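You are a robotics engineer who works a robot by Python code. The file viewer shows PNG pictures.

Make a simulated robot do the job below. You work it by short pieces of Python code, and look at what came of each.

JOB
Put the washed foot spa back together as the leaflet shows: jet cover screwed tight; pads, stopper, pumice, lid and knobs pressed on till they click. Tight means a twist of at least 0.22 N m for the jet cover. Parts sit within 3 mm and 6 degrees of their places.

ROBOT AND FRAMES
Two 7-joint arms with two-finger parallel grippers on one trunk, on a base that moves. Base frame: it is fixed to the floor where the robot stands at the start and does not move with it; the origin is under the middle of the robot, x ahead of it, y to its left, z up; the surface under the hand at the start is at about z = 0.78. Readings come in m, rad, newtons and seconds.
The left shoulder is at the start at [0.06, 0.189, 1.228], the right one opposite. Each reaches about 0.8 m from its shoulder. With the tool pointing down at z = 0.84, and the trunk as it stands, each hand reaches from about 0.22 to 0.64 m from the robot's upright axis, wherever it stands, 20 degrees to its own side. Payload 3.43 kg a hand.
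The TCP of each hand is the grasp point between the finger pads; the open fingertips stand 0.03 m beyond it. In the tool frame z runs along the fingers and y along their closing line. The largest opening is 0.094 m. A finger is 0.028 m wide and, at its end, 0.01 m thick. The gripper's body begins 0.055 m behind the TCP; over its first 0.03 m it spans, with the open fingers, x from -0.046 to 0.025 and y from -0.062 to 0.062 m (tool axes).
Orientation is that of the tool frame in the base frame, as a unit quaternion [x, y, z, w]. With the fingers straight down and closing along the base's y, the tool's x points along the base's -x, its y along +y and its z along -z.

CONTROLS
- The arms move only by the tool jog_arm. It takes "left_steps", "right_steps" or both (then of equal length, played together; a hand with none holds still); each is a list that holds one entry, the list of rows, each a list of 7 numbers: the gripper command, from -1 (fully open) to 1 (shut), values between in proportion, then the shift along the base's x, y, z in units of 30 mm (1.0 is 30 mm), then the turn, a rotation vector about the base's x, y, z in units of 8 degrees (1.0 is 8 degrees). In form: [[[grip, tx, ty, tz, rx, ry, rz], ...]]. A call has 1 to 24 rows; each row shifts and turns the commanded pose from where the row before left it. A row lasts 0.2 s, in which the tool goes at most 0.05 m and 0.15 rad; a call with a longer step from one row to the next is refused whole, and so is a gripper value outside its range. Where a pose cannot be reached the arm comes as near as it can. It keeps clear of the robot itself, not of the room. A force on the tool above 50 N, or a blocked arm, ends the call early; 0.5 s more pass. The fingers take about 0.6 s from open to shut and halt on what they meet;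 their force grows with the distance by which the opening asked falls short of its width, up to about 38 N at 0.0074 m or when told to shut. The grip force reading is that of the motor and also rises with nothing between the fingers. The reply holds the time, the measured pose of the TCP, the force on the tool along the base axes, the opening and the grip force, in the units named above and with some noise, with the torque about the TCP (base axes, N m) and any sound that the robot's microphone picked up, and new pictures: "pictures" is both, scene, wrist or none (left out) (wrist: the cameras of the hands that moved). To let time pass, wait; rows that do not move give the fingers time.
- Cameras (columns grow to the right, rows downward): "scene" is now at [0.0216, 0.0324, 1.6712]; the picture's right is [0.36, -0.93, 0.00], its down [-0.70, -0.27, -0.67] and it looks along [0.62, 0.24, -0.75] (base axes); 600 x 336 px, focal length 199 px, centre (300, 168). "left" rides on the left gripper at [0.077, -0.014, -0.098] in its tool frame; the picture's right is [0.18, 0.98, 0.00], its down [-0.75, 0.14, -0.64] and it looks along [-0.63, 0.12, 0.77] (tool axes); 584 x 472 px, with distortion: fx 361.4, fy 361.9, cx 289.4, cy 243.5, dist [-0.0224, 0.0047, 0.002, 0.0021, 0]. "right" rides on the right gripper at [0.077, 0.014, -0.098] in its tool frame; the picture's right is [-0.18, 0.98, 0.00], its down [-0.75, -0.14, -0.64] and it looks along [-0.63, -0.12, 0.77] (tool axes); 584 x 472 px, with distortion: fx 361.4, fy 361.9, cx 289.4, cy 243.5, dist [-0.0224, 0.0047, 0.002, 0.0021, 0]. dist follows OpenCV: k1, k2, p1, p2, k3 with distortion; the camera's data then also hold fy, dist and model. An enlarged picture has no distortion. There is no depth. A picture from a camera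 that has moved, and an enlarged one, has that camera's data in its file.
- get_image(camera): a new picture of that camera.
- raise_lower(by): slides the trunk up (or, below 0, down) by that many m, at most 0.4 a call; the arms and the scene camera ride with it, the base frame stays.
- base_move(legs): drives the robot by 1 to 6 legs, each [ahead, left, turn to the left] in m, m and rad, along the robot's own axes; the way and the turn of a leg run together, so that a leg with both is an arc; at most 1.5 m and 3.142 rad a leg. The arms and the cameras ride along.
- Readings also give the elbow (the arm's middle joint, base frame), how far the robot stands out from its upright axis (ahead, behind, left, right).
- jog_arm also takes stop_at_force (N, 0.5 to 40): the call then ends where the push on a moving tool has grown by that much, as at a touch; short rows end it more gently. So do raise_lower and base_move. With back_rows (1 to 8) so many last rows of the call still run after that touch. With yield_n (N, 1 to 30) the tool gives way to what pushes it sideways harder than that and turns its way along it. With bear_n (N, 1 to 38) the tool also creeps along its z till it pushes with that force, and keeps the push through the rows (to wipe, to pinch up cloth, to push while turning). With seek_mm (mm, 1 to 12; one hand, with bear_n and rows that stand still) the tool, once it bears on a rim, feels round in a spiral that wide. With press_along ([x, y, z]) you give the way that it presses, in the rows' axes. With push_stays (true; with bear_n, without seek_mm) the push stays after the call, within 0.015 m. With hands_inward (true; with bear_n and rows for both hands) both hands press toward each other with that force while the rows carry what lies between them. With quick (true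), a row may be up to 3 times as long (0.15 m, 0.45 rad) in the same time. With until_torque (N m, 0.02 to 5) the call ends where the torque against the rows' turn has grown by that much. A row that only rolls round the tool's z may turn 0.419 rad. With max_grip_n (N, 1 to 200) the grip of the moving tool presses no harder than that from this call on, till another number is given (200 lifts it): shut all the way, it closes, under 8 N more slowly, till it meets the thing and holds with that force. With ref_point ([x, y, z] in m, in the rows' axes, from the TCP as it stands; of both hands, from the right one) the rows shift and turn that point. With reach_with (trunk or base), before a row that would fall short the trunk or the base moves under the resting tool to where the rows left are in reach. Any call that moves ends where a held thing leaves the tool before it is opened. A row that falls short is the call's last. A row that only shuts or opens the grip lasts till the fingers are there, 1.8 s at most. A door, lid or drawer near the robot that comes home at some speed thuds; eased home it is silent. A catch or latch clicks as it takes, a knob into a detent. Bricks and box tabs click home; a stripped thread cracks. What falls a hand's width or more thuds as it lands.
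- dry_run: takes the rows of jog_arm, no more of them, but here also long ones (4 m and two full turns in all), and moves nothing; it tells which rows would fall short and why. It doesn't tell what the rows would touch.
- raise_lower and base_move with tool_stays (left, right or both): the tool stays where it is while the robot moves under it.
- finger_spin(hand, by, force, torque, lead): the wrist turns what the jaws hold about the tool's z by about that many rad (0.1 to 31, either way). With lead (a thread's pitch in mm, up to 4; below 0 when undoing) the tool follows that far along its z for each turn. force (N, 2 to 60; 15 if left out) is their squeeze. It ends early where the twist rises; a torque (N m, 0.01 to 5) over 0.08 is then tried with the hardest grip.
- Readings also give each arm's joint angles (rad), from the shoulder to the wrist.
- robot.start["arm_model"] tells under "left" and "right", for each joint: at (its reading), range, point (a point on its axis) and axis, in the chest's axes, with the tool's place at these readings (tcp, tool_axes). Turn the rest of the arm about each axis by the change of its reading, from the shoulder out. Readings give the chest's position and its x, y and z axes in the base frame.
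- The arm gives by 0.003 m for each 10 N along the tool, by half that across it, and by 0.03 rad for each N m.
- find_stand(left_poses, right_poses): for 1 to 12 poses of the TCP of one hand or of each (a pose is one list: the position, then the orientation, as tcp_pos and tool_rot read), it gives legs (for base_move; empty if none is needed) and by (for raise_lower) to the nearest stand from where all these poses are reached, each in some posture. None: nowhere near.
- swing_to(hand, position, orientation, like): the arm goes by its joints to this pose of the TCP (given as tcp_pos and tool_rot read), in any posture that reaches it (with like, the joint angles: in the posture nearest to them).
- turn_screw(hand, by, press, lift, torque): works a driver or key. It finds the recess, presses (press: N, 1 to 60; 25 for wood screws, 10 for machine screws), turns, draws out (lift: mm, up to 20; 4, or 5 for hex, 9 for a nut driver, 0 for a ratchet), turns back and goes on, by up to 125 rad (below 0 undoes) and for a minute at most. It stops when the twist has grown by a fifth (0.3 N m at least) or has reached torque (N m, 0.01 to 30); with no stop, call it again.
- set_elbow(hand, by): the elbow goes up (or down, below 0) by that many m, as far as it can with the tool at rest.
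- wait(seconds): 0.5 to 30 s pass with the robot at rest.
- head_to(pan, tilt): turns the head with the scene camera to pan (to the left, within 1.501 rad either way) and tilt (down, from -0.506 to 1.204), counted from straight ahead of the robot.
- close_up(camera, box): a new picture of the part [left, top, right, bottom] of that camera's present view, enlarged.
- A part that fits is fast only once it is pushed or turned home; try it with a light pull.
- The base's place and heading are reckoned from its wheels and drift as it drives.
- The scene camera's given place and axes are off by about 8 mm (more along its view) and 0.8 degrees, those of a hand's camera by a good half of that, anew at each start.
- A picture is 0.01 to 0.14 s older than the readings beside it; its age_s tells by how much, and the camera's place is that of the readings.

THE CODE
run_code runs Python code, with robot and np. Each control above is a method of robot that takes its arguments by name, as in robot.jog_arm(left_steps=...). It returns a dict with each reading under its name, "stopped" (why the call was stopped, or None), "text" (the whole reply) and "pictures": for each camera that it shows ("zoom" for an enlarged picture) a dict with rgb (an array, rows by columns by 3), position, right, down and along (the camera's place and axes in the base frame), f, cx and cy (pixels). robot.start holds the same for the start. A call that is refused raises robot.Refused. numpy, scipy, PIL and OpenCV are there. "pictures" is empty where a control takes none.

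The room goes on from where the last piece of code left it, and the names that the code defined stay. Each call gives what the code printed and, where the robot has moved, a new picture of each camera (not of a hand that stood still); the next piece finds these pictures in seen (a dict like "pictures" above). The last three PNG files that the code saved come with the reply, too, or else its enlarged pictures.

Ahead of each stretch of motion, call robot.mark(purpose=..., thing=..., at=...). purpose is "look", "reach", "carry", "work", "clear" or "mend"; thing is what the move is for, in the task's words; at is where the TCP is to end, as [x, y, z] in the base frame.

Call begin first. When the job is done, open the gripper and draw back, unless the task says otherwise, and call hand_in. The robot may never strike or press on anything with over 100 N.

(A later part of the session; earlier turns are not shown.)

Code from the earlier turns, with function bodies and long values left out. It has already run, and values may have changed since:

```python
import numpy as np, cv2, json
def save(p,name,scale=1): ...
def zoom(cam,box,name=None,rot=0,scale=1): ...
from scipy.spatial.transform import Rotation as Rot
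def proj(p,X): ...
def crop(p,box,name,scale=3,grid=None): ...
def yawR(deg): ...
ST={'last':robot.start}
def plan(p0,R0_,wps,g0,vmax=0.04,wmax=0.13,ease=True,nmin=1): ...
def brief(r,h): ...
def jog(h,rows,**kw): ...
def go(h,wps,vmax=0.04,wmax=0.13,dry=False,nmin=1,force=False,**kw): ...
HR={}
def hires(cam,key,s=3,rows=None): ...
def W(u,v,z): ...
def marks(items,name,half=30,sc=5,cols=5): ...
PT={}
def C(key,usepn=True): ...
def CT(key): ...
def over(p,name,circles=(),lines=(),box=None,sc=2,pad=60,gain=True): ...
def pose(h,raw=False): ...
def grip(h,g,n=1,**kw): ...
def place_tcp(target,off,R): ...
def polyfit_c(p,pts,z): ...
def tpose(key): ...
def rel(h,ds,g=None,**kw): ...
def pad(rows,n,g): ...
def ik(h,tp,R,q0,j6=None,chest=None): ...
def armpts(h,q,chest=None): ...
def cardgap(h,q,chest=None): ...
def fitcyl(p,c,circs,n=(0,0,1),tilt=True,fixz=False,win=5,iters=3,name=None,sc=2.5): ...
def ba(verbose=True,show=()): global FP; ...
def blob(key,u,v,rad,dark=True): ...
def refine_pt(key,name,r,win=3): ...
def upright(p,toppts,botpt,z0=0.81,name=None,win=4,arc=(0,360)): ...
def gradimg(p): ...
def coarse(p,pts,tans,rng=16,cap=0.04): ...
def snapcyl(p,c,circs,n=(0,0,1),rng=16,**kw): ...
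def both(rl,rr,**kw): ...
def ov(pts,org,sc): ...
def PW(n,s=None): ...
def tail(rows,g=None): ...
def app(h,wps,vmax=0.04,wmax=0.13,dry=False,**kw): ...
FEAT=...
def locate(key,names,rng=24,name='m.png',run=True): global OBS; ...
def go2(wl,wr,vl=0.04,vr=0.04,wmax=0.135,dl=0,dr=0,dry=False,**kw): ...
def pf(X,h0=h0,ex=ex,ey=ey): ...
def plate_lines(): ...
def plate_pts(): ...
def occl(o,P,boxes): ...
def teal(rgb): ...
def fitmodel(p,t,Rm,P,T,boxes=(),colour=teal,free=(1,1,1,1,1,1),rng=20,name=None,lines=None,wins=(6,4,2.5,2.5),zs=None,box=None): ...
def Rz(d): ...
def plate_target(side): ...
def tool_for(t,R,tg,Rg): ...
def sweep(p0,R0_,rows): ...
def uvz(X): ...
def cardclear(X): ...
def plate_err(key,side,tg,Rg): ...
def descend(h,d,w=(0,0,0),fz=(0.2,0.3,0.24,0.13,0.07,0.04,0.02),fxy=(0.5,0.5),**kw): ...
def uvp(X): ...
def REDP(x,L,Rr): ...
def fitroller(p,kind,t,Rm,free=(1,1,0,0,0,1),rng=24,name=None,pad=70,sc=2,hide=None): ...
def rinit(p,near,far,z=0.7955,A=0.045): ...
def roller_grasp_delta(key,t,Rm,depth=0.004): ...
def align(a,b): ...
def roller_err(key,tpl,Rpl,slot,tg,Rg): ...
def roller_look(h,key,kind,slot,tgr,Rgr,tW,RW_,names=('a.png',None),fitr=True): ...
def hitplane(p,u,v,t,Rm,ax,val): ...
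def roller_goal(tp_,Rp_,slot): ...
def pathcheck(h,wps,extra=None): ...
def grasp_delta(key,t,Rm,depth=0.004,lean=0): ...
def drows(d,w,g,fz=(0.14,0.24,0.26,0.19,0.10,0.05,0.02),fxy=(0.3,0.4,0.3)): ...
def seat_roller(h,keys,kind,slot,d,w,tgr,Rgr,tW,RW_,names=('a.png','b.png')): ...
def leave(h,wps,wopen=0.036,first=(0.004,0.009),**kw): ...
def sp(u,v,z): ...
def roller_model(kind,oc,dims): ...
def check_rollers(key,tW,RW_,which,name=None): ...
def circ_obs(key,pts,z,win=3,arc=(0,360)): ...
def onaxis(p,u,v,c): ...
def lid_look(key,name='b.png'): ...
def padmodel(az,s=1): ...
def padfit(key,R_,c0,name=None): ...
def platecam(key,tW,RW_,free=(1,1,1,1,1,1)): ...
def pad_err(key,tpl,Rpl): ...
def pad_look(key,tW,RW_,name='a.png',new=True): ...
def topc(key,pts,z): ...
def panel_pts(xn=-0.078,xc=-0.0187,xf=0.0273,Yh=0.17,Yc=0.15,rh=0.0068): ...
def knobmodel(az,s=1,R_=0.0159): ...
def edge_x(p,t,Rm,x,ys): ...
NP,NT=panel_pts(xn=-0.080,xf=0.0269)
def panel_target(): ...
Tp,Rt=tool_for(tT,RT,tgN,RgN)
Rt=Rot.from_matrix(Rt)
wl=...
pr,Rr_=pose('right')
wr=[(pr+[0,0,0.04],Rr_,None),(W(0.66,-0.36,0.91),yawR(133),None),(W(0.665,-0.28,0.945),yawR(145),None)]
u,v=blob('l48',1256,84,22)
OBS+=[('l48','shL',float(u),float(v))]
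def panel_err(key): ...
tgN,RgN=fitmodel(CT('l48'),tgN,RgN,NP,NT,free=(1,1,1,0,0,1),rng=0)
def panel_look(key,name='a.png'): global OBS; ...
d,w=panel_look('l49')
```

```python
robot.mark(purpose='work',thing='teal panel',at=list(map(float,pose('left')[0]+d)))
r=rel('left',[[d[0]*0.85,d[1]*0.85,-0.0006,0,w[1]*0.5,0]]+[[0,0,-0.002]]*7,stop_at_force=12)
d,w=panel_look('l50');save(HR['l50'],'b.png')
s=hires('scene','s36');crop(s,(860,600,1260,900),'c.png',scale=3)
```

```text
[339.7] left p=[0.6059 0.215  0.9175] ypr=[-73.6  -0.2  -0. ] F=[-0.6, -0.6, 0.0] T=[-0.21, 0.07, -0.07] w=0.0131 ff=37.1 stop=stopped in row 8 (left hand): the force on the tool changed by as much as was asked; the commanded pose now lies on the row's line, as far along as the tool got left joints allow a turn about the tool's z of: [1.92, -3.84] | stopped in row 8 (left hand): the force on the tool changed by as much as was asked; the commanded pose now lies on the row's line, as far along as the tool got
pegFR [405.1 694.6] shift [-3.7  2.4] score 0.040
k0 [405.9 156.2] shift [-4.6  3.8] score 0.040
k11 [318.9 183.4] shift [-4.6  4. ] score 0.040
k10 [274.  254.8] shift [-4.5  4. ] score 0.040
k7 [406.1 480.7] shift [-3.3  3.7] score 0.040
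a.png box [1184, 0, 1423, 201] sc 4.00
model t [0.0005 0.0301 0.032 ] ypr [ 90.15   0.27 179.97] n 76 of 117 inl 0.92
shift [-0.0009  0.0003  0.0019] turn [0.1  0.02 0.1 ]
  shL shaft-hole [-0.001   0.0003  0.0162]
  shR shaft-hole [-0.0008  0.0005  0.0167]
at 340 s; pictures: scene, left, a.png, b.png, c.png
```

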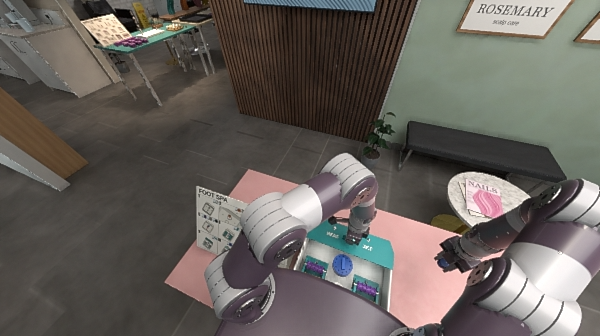

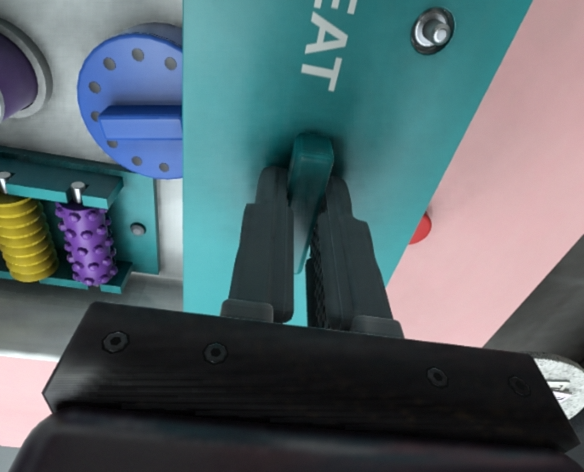

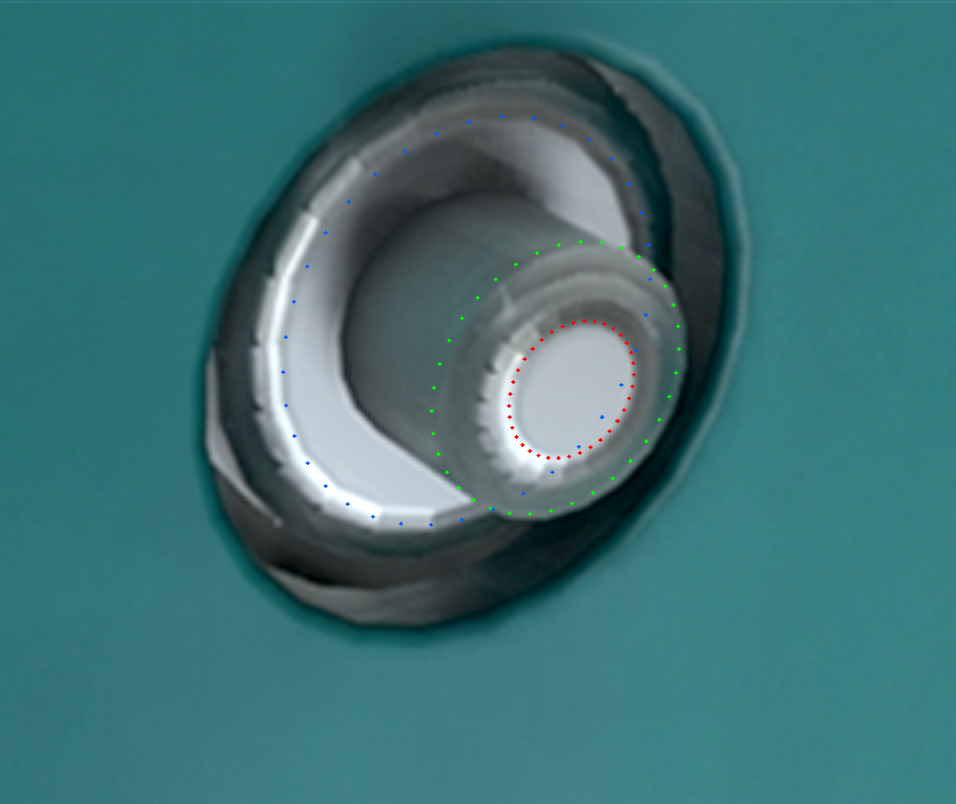

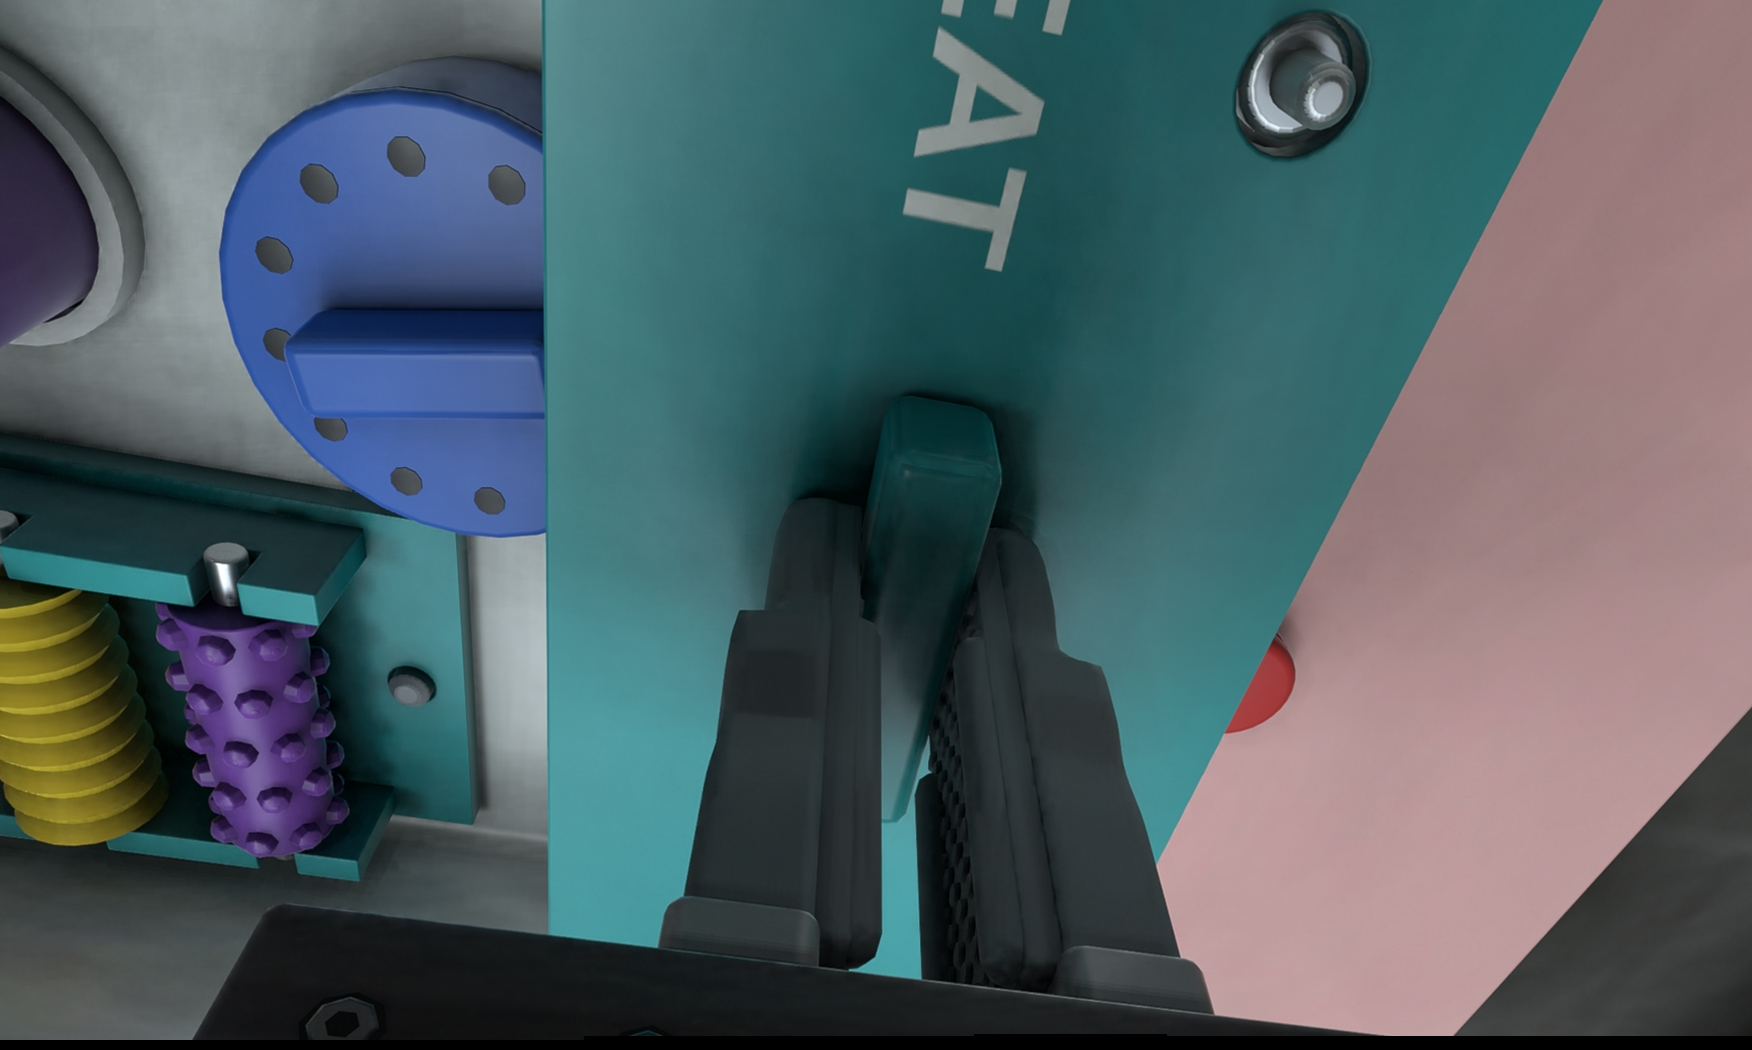

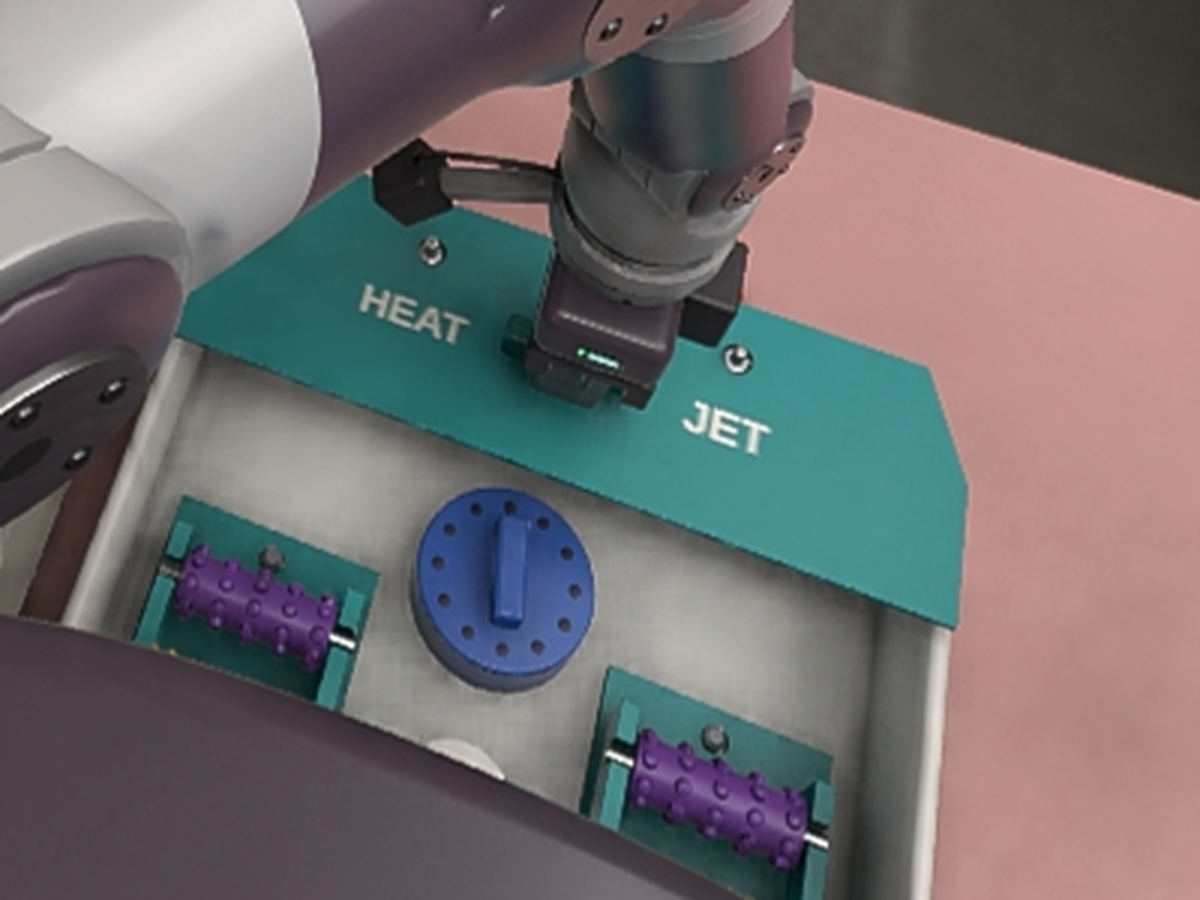

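```python
import inspect
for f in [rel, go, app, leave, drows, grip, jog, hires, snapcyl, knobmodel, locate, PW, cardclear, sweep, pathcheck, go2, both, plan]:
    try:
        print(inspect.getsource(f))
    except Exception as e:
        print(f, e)
print(brief(ST['last']))
```

```text
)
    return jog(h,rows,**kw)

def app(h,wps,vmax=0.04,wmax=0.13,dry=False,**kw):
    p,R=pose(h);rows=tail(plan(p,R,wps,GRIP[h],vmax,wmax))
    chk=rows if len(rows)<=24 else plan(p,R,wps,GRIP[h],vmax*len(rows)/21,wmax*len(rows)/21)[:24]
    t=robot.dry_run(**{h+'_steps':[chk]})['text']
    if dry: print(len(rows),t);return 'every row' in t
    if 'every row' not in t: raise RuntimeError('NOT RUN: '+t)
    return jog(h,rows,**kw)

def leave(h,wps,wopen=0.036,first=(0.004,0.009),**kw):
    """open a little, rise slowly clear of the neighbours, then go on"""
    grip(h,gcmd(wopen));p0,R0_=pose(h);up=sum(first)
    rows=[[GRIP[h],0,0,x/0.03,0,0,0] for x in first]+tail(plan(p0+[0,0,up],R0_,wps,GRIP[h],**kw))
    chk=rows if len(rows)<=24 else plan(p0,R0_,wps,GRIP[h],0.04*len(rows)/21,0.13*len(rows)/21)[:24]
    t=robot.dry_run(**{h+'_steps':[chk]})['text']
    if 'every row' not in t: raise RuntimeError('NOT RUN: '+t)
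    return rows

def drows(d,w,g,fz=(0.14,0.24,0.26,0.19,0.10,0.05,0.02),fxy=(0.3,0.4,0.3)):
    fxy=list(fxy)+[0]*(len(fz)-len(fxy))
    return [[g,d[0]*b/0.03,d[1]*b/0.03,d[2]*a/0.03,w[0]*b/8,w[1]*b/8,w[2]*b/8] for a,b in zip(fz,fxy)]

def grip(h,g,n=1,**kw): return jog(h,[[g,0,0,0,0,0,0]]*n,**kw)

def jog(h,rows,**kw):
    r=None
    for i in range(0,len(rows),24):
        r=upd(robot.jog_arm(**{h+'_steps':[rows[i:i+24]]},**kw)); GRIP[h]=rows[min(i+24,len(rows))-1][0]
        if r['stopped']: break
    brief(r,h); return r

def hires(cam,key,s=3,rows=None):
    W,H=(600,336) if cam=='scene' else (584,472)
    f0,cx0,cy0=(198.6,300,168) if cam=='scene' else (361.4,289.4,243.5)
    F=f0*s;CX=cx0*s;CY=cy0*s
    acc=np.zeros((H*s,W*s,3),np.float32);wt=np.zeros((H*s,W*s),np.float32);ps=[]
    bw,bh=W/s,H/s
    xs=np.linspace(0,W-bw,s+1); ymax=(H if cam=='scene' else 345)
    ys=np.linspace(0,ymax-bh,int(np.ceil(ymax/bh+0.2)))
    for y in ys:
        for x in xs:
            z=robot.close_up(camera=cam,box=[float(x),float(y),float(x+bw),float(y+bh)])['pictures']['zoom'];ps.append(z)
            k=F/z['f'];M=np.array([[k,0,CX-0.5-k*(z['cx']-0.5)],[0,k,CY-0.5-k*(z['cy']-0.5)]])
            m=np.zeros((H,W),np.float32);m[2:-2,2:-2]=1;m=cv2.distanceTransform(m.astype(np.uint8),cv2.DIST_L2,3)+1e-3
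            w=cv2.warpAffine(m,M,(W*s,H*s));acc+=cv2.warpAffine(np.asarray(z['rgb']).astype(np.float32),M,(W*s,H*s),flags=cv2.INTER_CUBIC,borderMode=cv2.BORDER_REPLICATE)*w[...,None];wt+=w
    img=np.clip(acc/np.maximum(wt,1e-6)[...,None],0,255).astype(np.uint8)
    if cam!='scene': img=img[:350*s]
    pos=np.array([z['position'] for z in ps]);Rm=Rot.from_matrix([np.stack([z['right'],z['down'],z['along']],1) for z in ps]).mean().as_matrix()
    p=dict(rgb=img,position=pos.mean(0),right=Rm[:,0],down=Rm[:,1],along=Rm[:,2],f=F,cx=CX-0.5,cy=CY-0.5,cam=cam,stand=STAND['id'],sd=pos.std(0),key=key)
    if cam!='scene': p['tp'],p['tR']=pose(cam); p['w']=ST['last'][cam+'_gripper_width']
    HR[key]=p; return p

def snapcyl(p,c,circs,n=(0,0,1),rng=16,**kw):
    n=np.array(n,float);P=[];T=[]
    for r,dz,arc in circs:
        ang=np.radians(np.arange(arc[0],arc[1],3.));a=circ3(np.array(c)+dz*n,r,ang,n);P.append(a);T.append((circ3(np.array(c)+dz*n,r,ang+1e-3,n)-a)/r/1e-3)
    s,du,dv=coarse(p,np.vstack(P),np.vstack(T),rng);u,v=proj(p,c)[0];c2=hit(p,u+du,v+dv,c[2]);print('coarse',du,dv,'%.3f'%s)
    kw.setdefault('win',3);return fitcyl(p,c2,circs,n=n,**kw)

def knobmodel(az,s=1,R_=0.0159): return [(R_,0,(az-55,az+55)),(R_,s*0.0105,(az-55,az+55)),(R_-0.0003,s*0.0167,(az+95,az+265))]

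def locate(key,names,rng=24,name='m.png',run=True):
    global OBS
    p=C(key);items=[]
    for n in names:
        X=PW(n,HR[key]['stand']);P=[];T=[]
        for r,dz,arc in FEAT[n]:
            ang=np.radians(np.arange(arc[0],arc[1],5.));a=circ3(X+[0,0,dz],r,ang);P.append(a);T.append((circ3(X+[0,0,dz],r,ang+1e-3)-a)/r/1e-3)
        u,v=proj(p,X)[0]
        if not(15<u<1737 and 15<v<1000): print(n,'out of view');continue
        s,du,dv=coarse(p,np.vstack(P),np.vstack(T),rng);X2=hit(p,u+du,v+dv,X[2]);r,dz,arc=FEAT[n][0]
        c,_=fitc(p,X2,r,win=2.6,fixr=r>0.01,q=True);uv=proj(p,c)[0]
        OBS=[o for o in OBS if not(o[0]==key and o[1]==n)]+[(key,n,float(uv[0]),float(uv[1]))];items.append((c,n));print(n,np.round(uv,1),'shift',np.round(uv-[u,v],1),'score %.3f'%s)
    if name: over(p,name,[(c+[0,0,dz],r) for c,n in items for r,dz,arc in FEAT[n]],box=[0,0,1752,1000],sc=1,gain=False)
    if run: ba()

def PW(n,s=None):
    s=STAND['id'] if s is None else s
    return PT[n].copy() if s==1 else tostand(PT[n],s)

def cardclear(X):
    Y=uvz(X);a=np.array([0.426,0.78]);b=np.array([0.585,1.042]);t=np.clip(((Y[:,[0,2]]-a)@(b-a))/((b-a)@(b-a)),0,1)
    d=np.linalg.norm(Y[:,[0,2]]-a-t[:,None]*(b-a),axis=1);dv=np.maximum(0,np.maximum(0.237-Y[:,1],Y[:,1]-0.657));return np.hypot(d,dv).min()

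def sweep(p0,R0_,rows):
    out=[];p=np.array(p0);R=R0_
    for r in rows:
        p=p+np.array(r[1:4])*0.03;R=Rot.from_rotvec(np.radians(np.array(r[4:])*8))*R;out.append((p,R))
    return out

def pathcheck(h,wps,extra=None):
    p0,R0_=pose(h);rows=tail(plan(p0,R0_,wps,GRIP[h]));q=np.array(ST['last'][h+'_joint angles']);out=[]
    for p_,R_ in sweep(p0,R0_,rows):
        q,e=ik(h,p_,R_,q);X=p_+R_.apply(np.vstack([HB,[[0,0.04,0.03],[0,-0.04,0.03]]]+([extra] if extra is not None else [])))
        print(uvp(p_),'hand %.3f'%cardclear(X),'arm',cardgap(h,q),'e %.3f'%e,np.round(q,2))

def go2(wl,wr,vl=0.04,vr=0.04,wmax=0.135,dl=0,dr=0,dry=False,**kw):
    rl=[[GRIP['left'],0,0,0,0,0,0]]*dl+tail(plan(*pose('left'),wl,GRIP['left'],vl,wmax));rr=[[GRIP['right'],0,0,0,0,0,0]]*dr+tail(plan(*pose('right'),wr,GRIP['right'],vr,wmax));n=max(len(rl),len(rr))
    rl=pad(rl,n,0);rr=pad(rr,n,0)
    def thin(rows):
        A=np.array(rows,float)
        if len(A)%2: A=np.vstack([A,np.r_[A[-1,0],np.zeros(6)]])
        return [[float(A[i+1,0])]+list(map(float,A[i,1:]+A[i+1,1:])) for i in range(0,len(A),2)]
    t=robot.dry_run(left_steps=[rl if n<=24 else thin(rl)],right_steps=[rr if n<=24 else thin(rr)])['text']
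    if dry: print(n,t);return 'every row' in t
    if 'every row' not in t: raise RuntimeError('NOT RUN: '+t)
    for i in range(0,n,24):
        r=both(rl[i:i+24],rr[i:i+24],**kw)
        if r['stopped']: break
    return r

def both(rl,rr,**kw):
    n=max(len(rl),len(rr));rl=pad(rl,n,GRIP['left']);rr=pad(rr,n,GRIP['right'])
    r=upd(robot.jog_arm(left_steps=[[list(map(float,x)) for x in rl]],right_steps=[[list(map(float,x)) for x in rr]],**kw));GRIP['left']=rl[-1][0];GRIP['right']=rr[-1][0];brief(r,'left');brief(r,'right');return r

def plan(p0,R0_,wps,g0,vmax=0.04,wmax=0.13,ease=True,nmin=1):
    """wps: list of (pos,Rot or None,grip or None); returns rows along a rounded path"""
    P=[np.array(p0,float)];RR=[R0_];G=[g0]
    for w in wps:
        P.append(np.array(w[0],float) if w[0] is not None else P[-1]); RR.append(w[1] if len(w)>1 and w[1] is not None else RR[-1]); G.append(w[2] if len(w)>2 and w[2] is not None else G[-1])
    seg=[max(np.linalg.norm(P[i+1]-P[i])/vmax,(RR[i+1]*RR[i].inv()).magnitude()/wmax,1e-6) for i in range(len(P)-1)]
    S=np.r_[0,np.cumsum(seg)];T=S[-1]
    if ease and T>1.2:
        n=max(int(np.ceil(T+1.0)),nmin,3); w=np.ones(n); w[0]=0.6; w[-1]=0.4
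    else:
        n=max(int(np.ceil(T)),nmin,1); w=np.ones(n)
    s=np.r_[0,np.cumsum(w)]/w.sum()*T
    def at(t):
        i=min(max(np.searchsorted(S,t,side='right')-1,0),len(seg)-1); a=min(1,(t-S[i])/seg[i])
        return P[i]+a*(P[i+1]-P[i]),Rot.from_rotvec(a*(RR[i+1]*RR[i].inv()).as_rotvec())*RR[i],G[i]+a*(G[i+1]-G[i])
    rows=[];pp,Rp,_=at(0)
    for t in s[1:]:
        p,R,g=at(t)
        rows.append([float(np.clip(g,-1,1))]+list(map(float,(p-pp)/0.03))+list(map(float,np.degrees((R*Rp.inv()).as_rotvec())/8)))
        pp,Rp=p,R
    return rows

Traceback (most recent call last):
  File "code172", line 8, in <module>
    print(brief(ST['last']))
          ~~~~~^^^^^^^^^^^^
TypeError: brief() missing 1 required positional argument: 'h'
at 340 s; pictures: none, as the robot has not moved
```

```python
brief(ST['last'],'left');brief(ST['last'],'right')
print(ST['last']['text'])
```

```text
[339.7] left p=[0.6059 0.215  0.9175] ypr=[-73.6  -0.2  -0. ] F=[-0.6, -0.6, 0.0] T=[-0.21, 0.07, -0.07] w=0.0131 ff=37.1 stop=stopped in row 8 (left hand): the force on the tool changed by as much as was asked; the commanded pose now lies on the row's line, as far along as the tool got left joints allow a turn about the tool's z of: [1.92, -3.84] | stopped in row 8 (left hand): the force on the tool changed by as much as was asked; the commanded pose now lies on the row's line, as far along as the tool got
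[339.7] right p=[ 0.7159 -0.0873  0.9449] ypr=[145.1  -0.1   0.1] F=[-0.2, 0.0, 0.6] T=[0.0, 0.0, -0.02] w=0.0301 ff=37.4 stop=stopped in row 8 (left hand): the force on the tool changed by as much as was asked; the commanded pose now lies on the row's line, as far along as the tool got left joints allow a turn about the tool's z of: [1.92, -3.84] | stopped in row 8 (left hand): the force on the tool changed by as much as was asked; the commanded pose now lies on the row's line, as far along as the tool got
time_s: 339.7
left_tcp_pos: [0.6059, 0.215, 0.9175]
left_tool_rot: [0.599, 0.8, -0.001, 0.001]
left_force: [-0.6, -0.6, 0.0]
left_wrist_torque: [-0.21, 0.07, -0.07]
left_gripper_width: 0.0131
left_finger_force: 37.1
left_joint angles: [-0.621, 0.667, 0.625, 1.494, 0.002, 0.353, -0.962]
left_elbow: [0.48, 0.2567, 1.3667]
right_tcp_pos: [0.7159, -0.0873, 0.9449]
right_tool_rot: [0.954, -0.3, -0.001, 0.001]
right_force: [-0.2, 0.0, 0.6]
right_wrist_torque: [0.0, 0.0, -0.02]
right_gripper_width: 0.0301
right_finger_force: 37.4
right_joint angles: [0.468, 0.953, -0.124, 2.049, -0.005, 0.262, -2.698]
right_elbow: [0.609, -0.0688, 1.4045]
left joints allow a turn about the tool's z of: [1.92, -3.84]
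trunk travel left (down, up): [-0.803, 0.187]
robot x, y, heading: [0.235, 0.1406, 0.295]
stands out: [0.452, 0.264, 0.279, 0.455]
chest position: [0.2371, 0.1412, 1.2306]
chest axes: [[0.9566, 0.2913, -0.0016], [-0.2913, 0.9566, 0.0013], [0.0019, -0.0008, 1.0]]
head pan, tilt: [0.37, 0.841]
stopped in row 8 (left hand): the force on the tool changed by as much as was asked; the commanded pose now lies on the row's line, as far along as the tool got
at 340 s; pictures: none, as the robot has not moved
```

```python
p=hires('left','l51');save(p['rgb'],'a.png') if False else None
from PIL import Image
Image.fromarray(p['rgb']).save('a.png')
p=hires('scene','s37');Image.fromarray(p['rgb']).save('b.png')
p=hires('right','r64');Image.fromarray(p['rgb']).save('c.png')
```

```text
at 340 s; pictures: a.png, b.png, c.png
```

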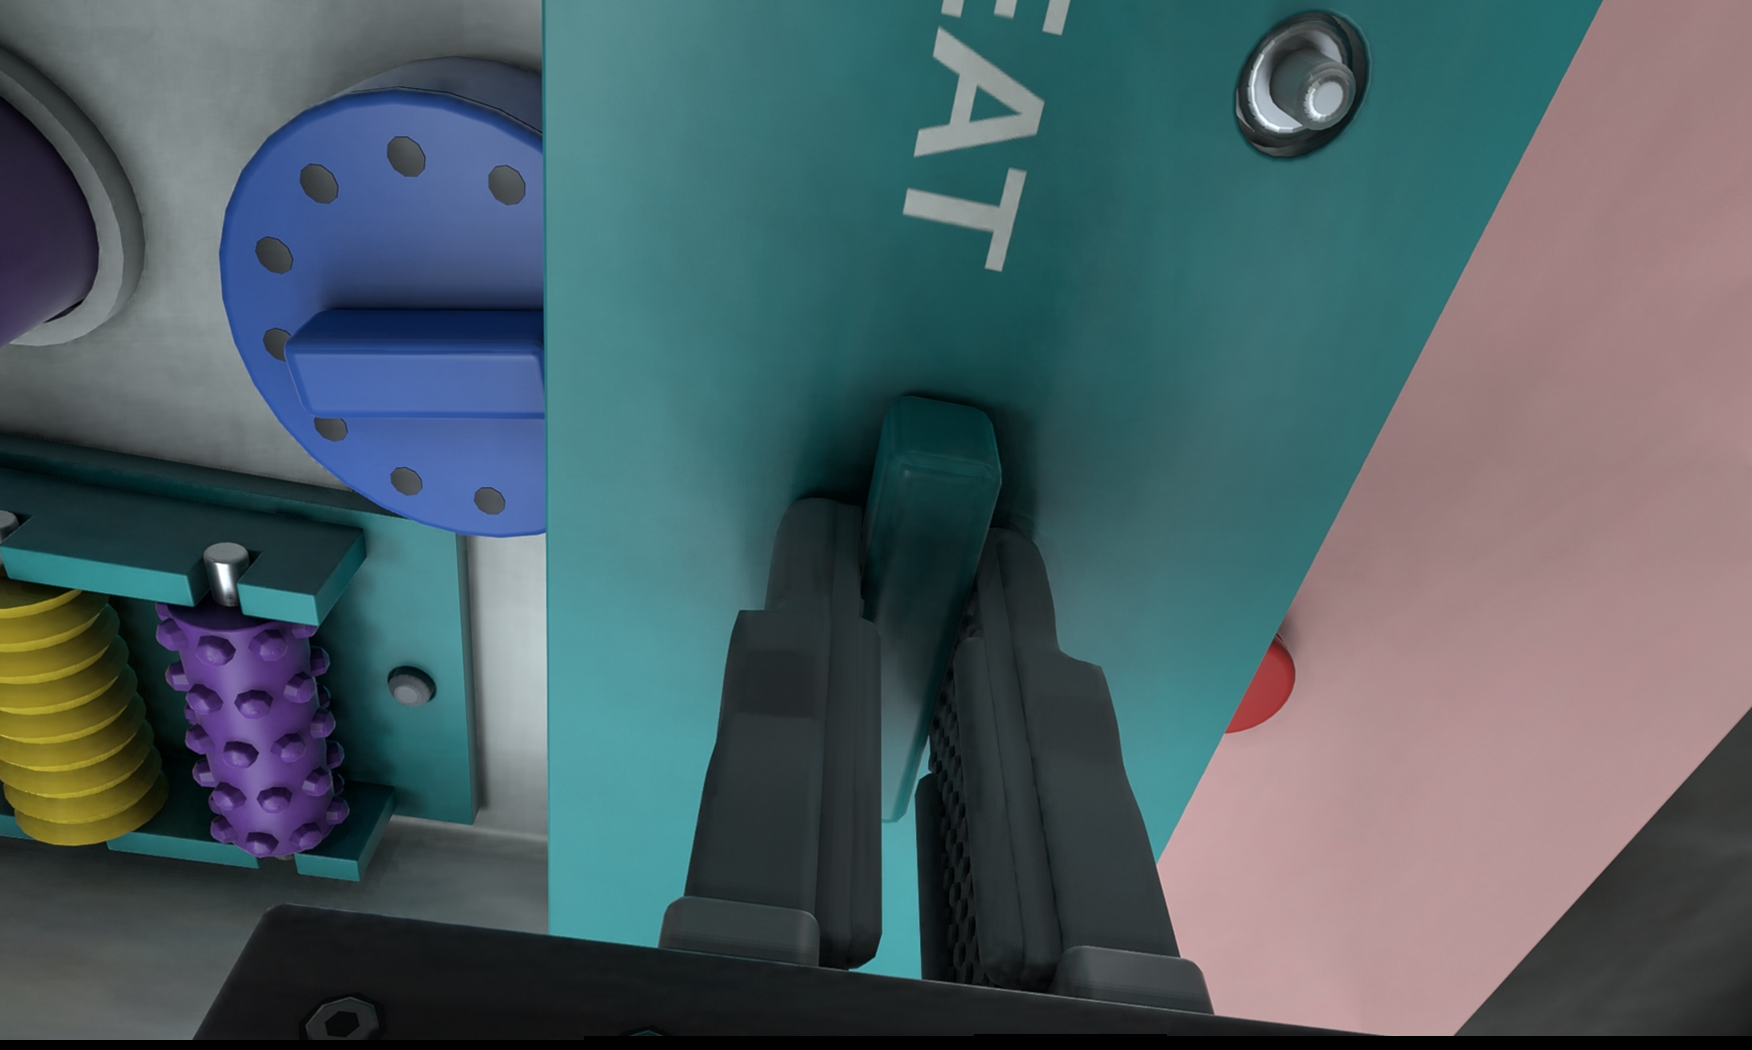

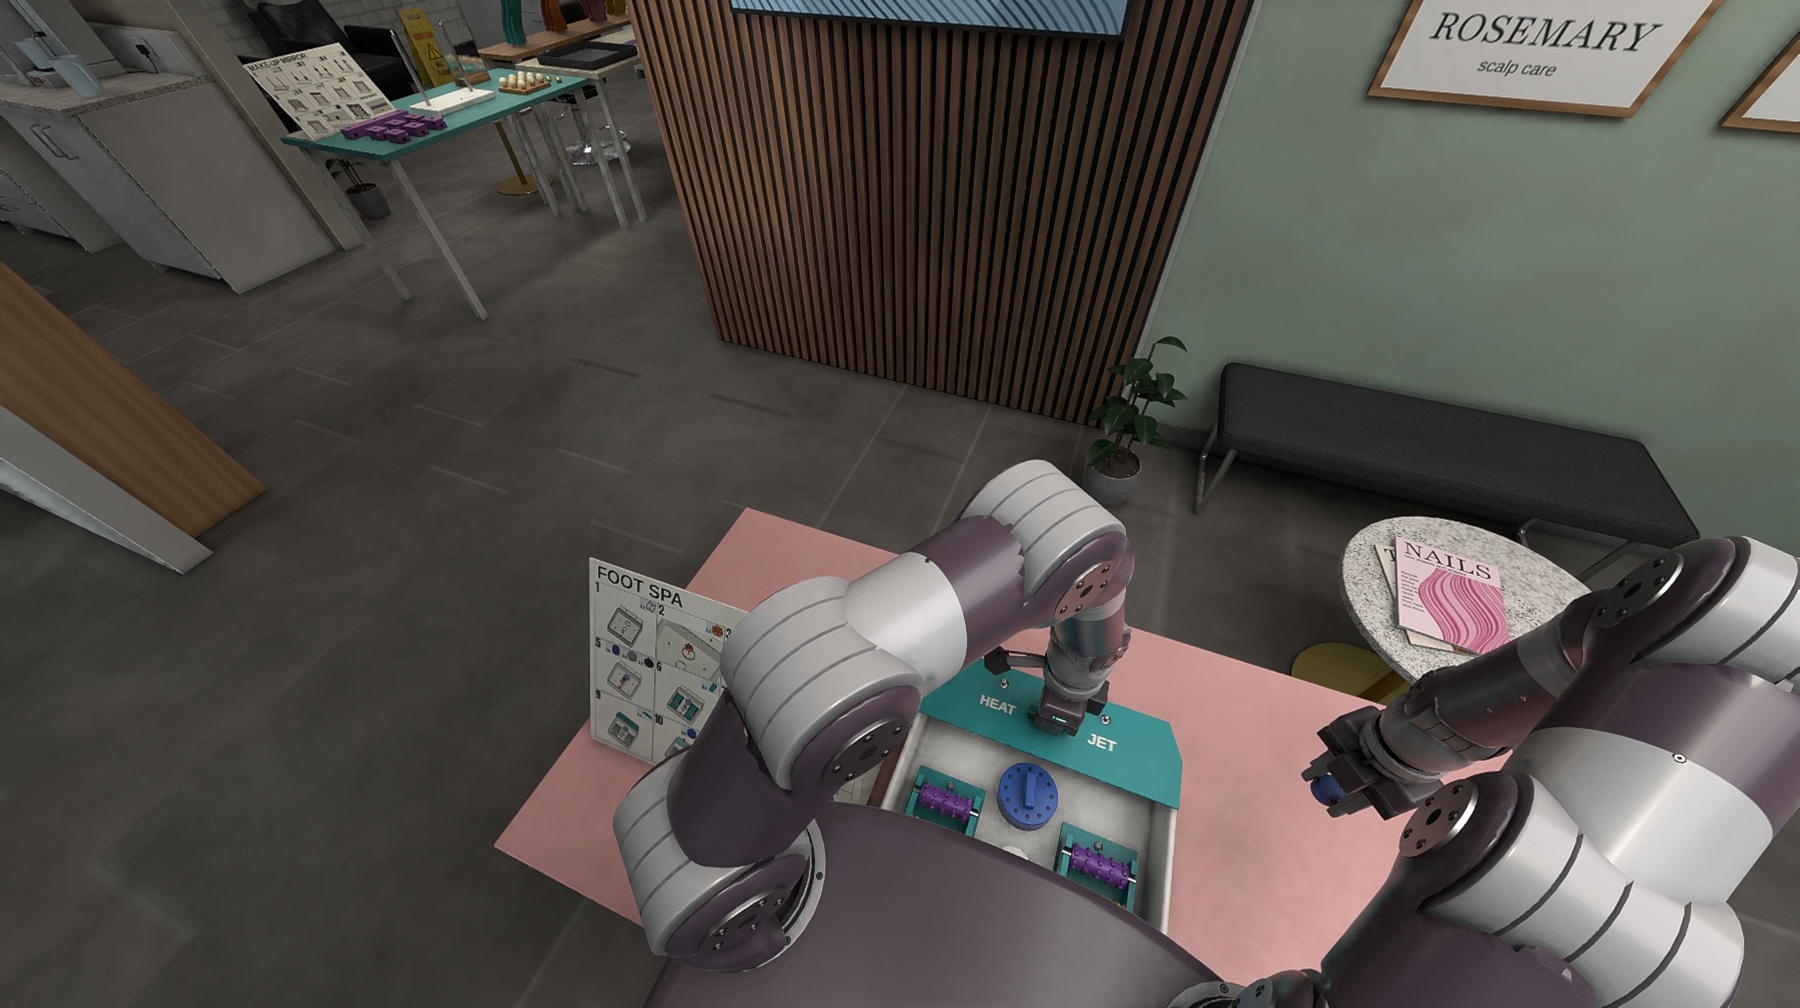

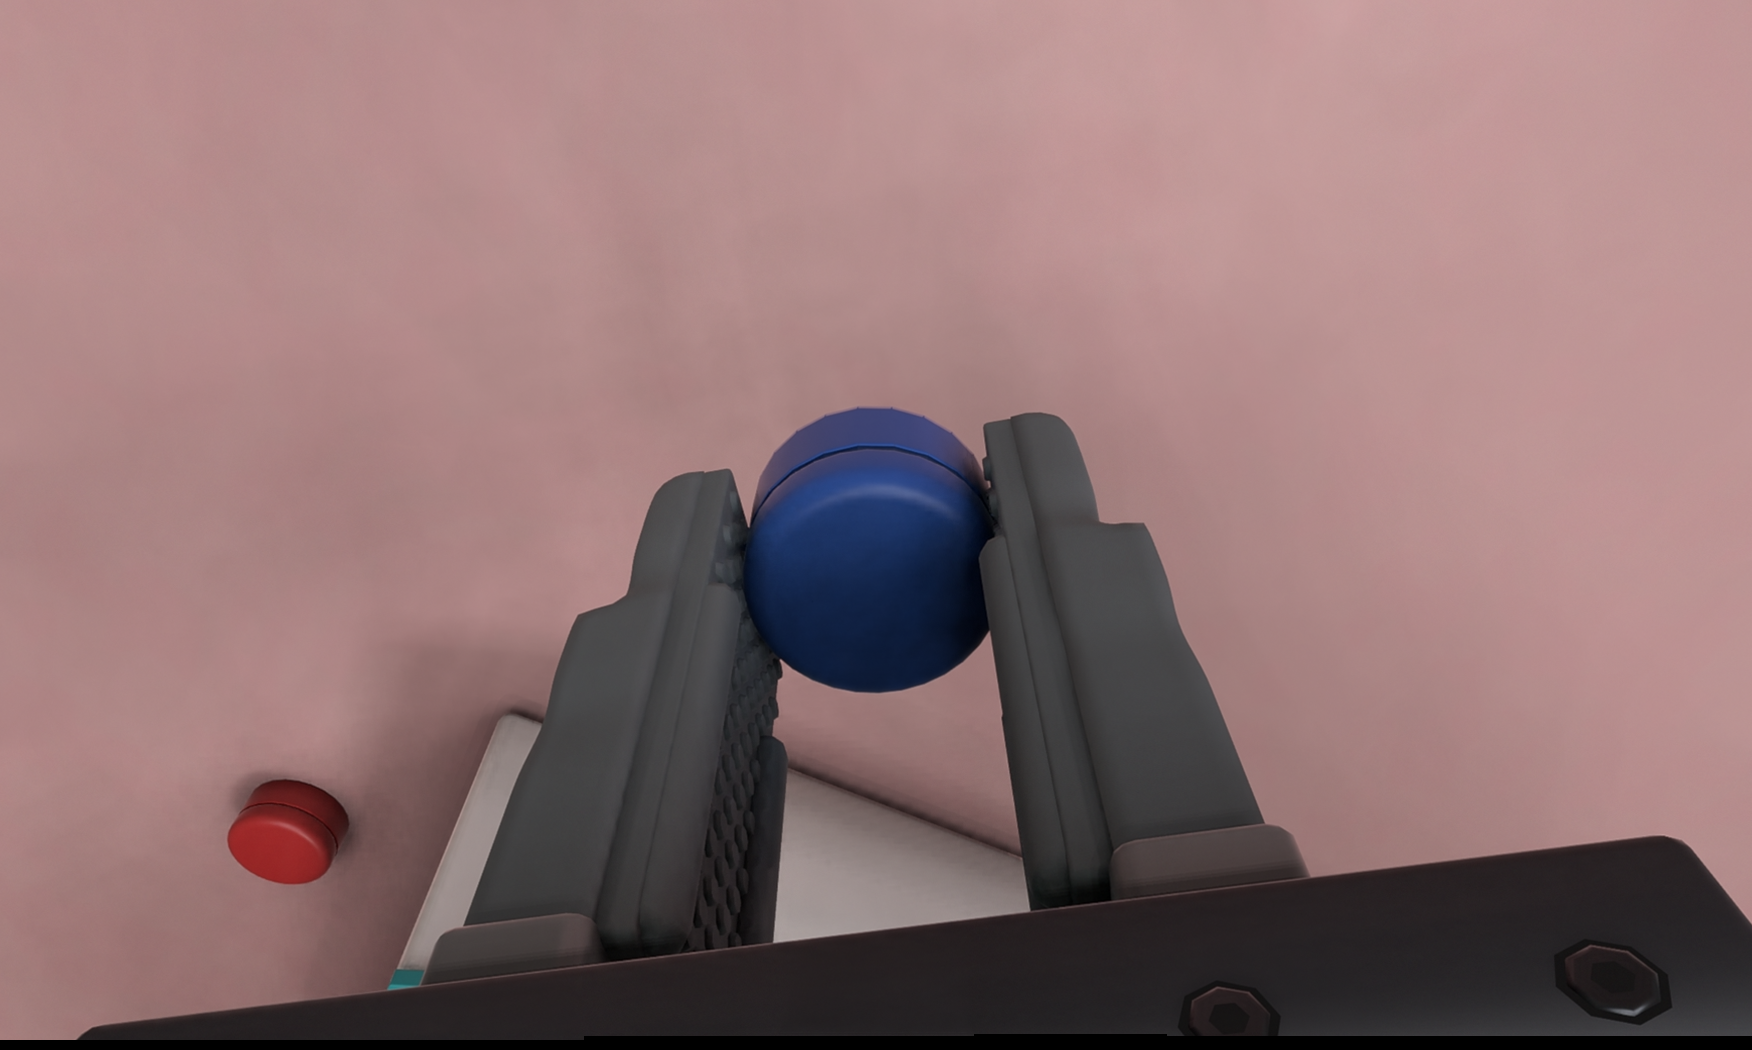

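```python
z=zoom('scene',[318,212,418,268],'a.png',scale=3)
z1=zoom('scene',[348,228,392,253],'b.png',scale=2)
z2=zoom('scene',[313,216,357,241],'c.png',scale=2)
```

```text
at 340 s; pictures: a.png, b.png, c.png
```

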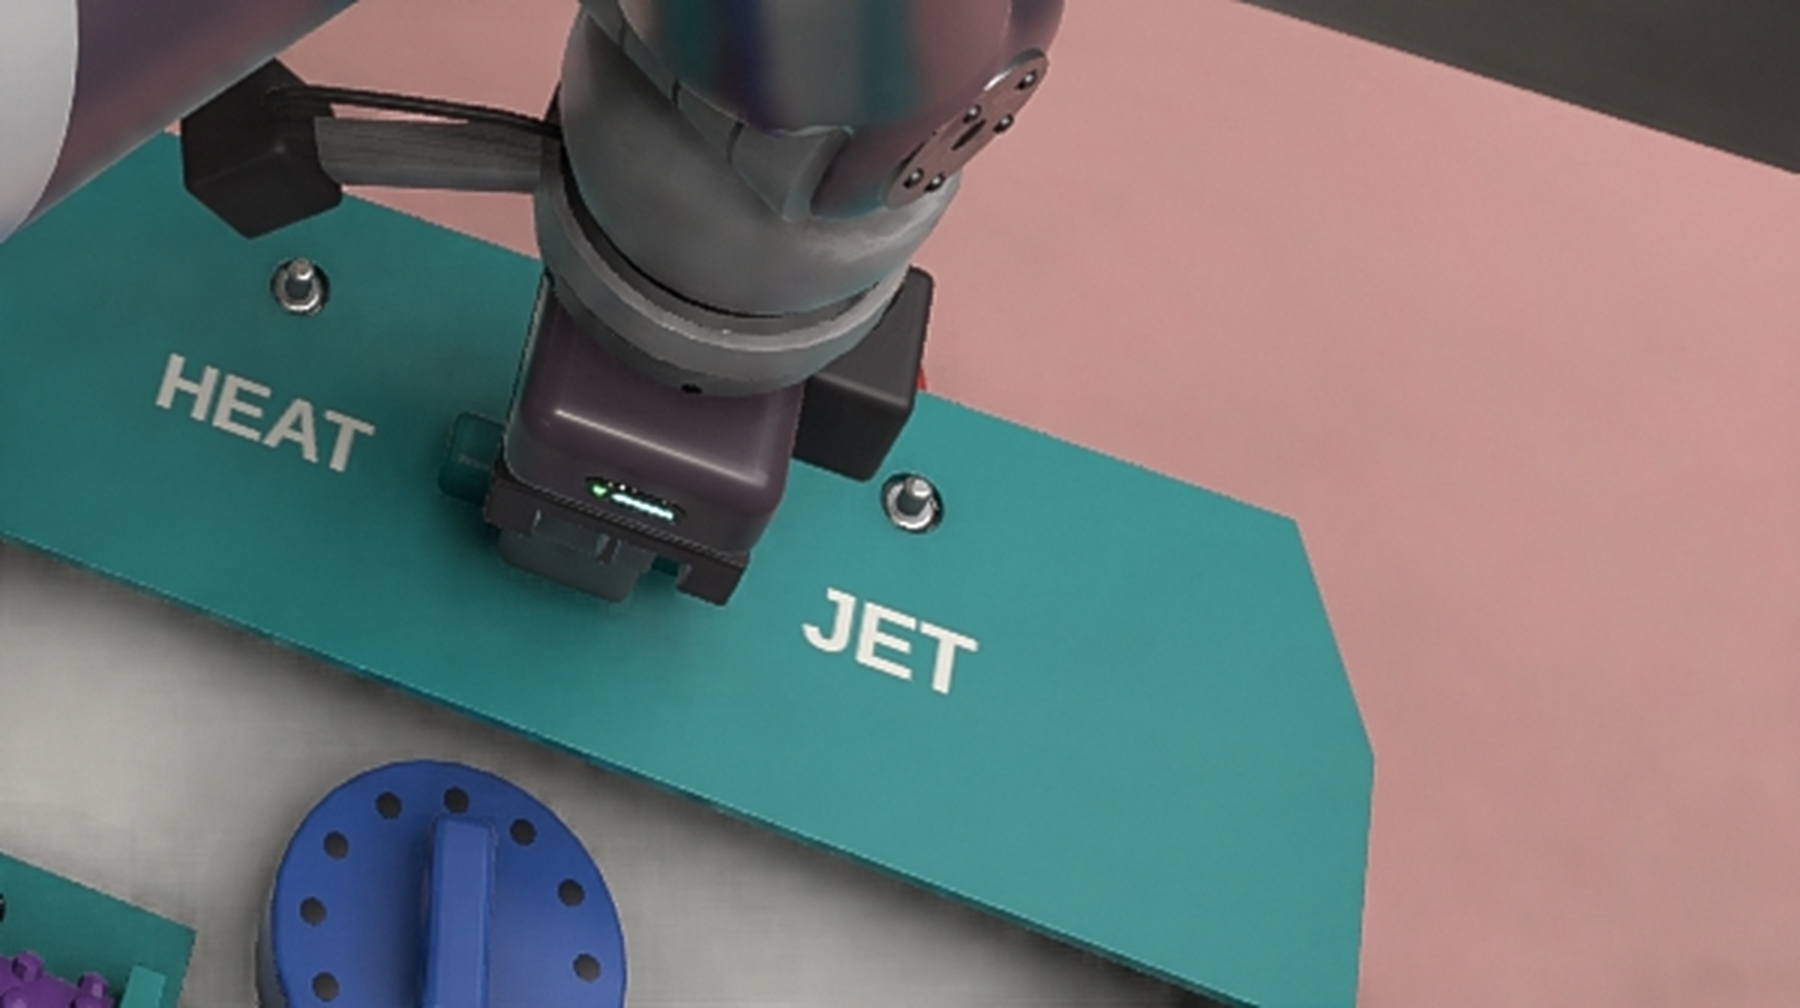

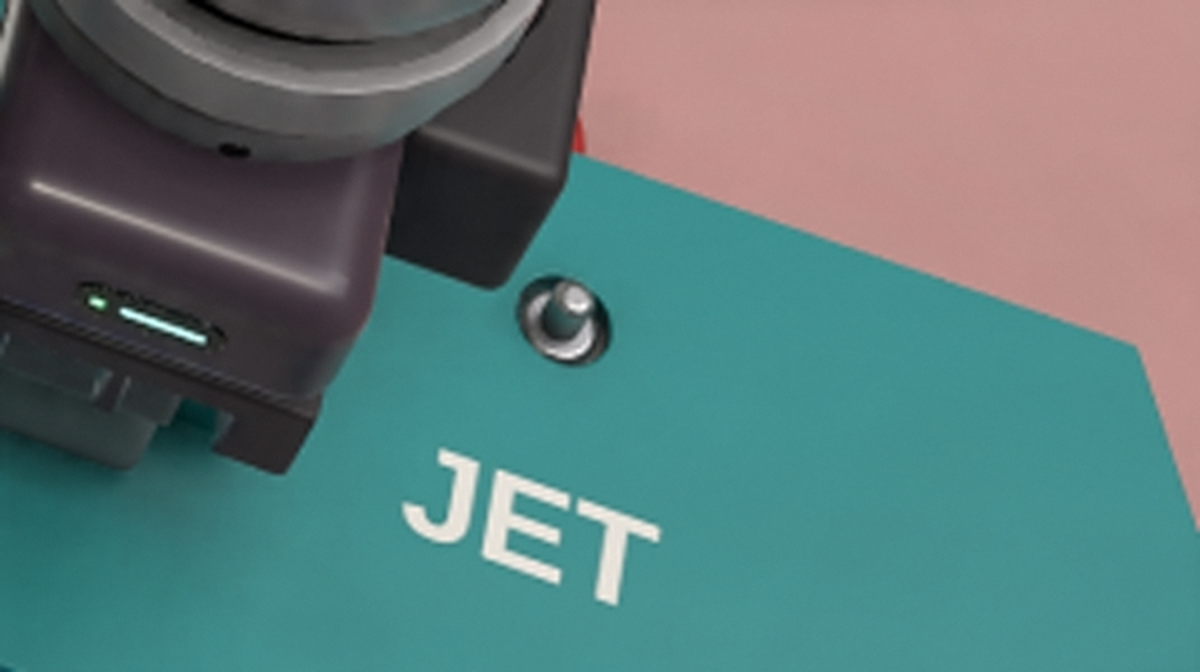

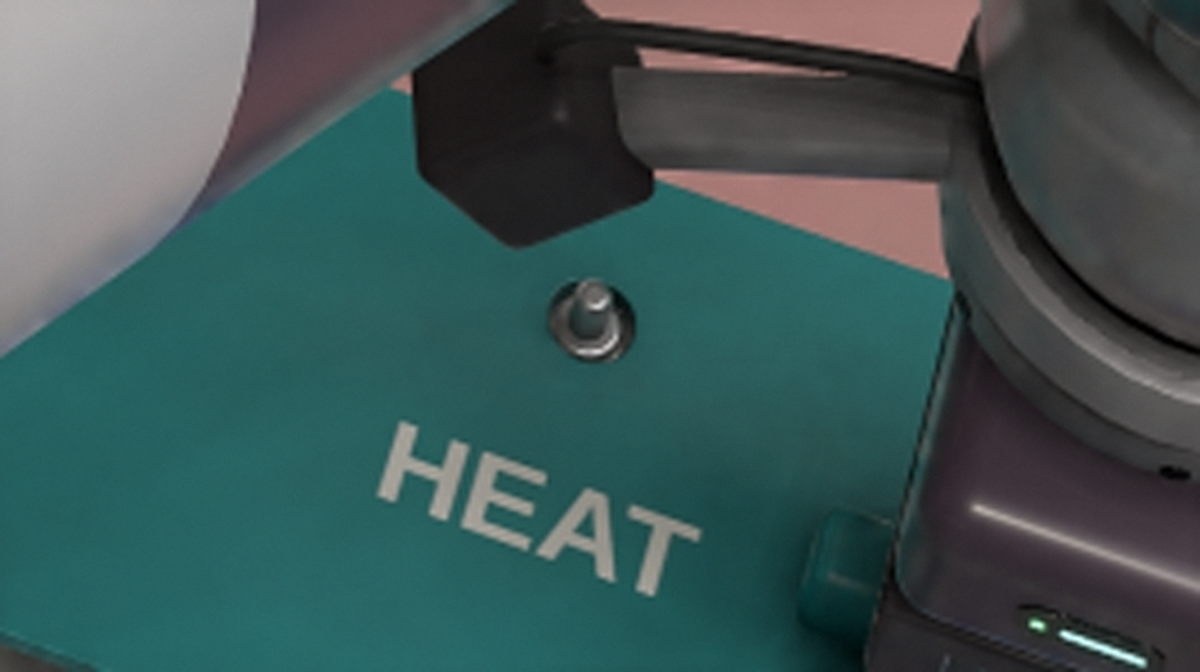

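```python
import glob,os
print(sorted(glob.glob('*.png'),key=os.path.getmtime))
print([k for k in HR if k.startswith('s')])
cc=W(0.5,0.45,0.91)
for k,p in HR.items():
    d=cc-p['position']
    if d@p['along']>0.1:
        uv=proj(p,cc)[0]
        H_,W_=p['rgb'].shape[:2]
        if 100<uv[0]<W_-100 and 100<uv[1]<H_-100: print(k,p['stand'],np.round(uv),'px/mm %.2f'%(p['f']/np.linalg.norm(d)/1000))
```

```text
['r1.png', 'r4.png', 'r5.png', 'c1.png', 'c2.png', 'm.png', 'a.png', 'b.png', 'c.png']
['s1', 's30', 's31', 's32', 's33', 's34', 's35', 's36', 's37']
l1 1 [891. 848.] px/mm 2.44
s1 1 [1037.  944.] px/mm 0.94
s30 3 [839. 698.] px/mm 0.71
s31 3 [837. 698.] px/mm 0.71
s32 3 [838. 698.] px/mm 0.71
s33 5 [803. 608.] px/mm 0.66
s34 5 [804. 609.] px/mm 0.66
s35 5 [804. 610.] px/mm 0.66
l44 6 [1313.  595.] px/mm 2.77
s36 6 [716. 702.] px/mm 0.69
s37 6 [716. 702.] px/mm 0.69
at 340 s; pictures: none, as the robot has not moved
```

```python
Image.fromarray(HR['l44']['rgb']).save('a.png')
Image.fromarray(HR['l1']['rgb']).save('b.png')
Image.open('c2.png').save('c.png')
```

```text
at 340 s; pictures: a.png, b.png, c.png
```

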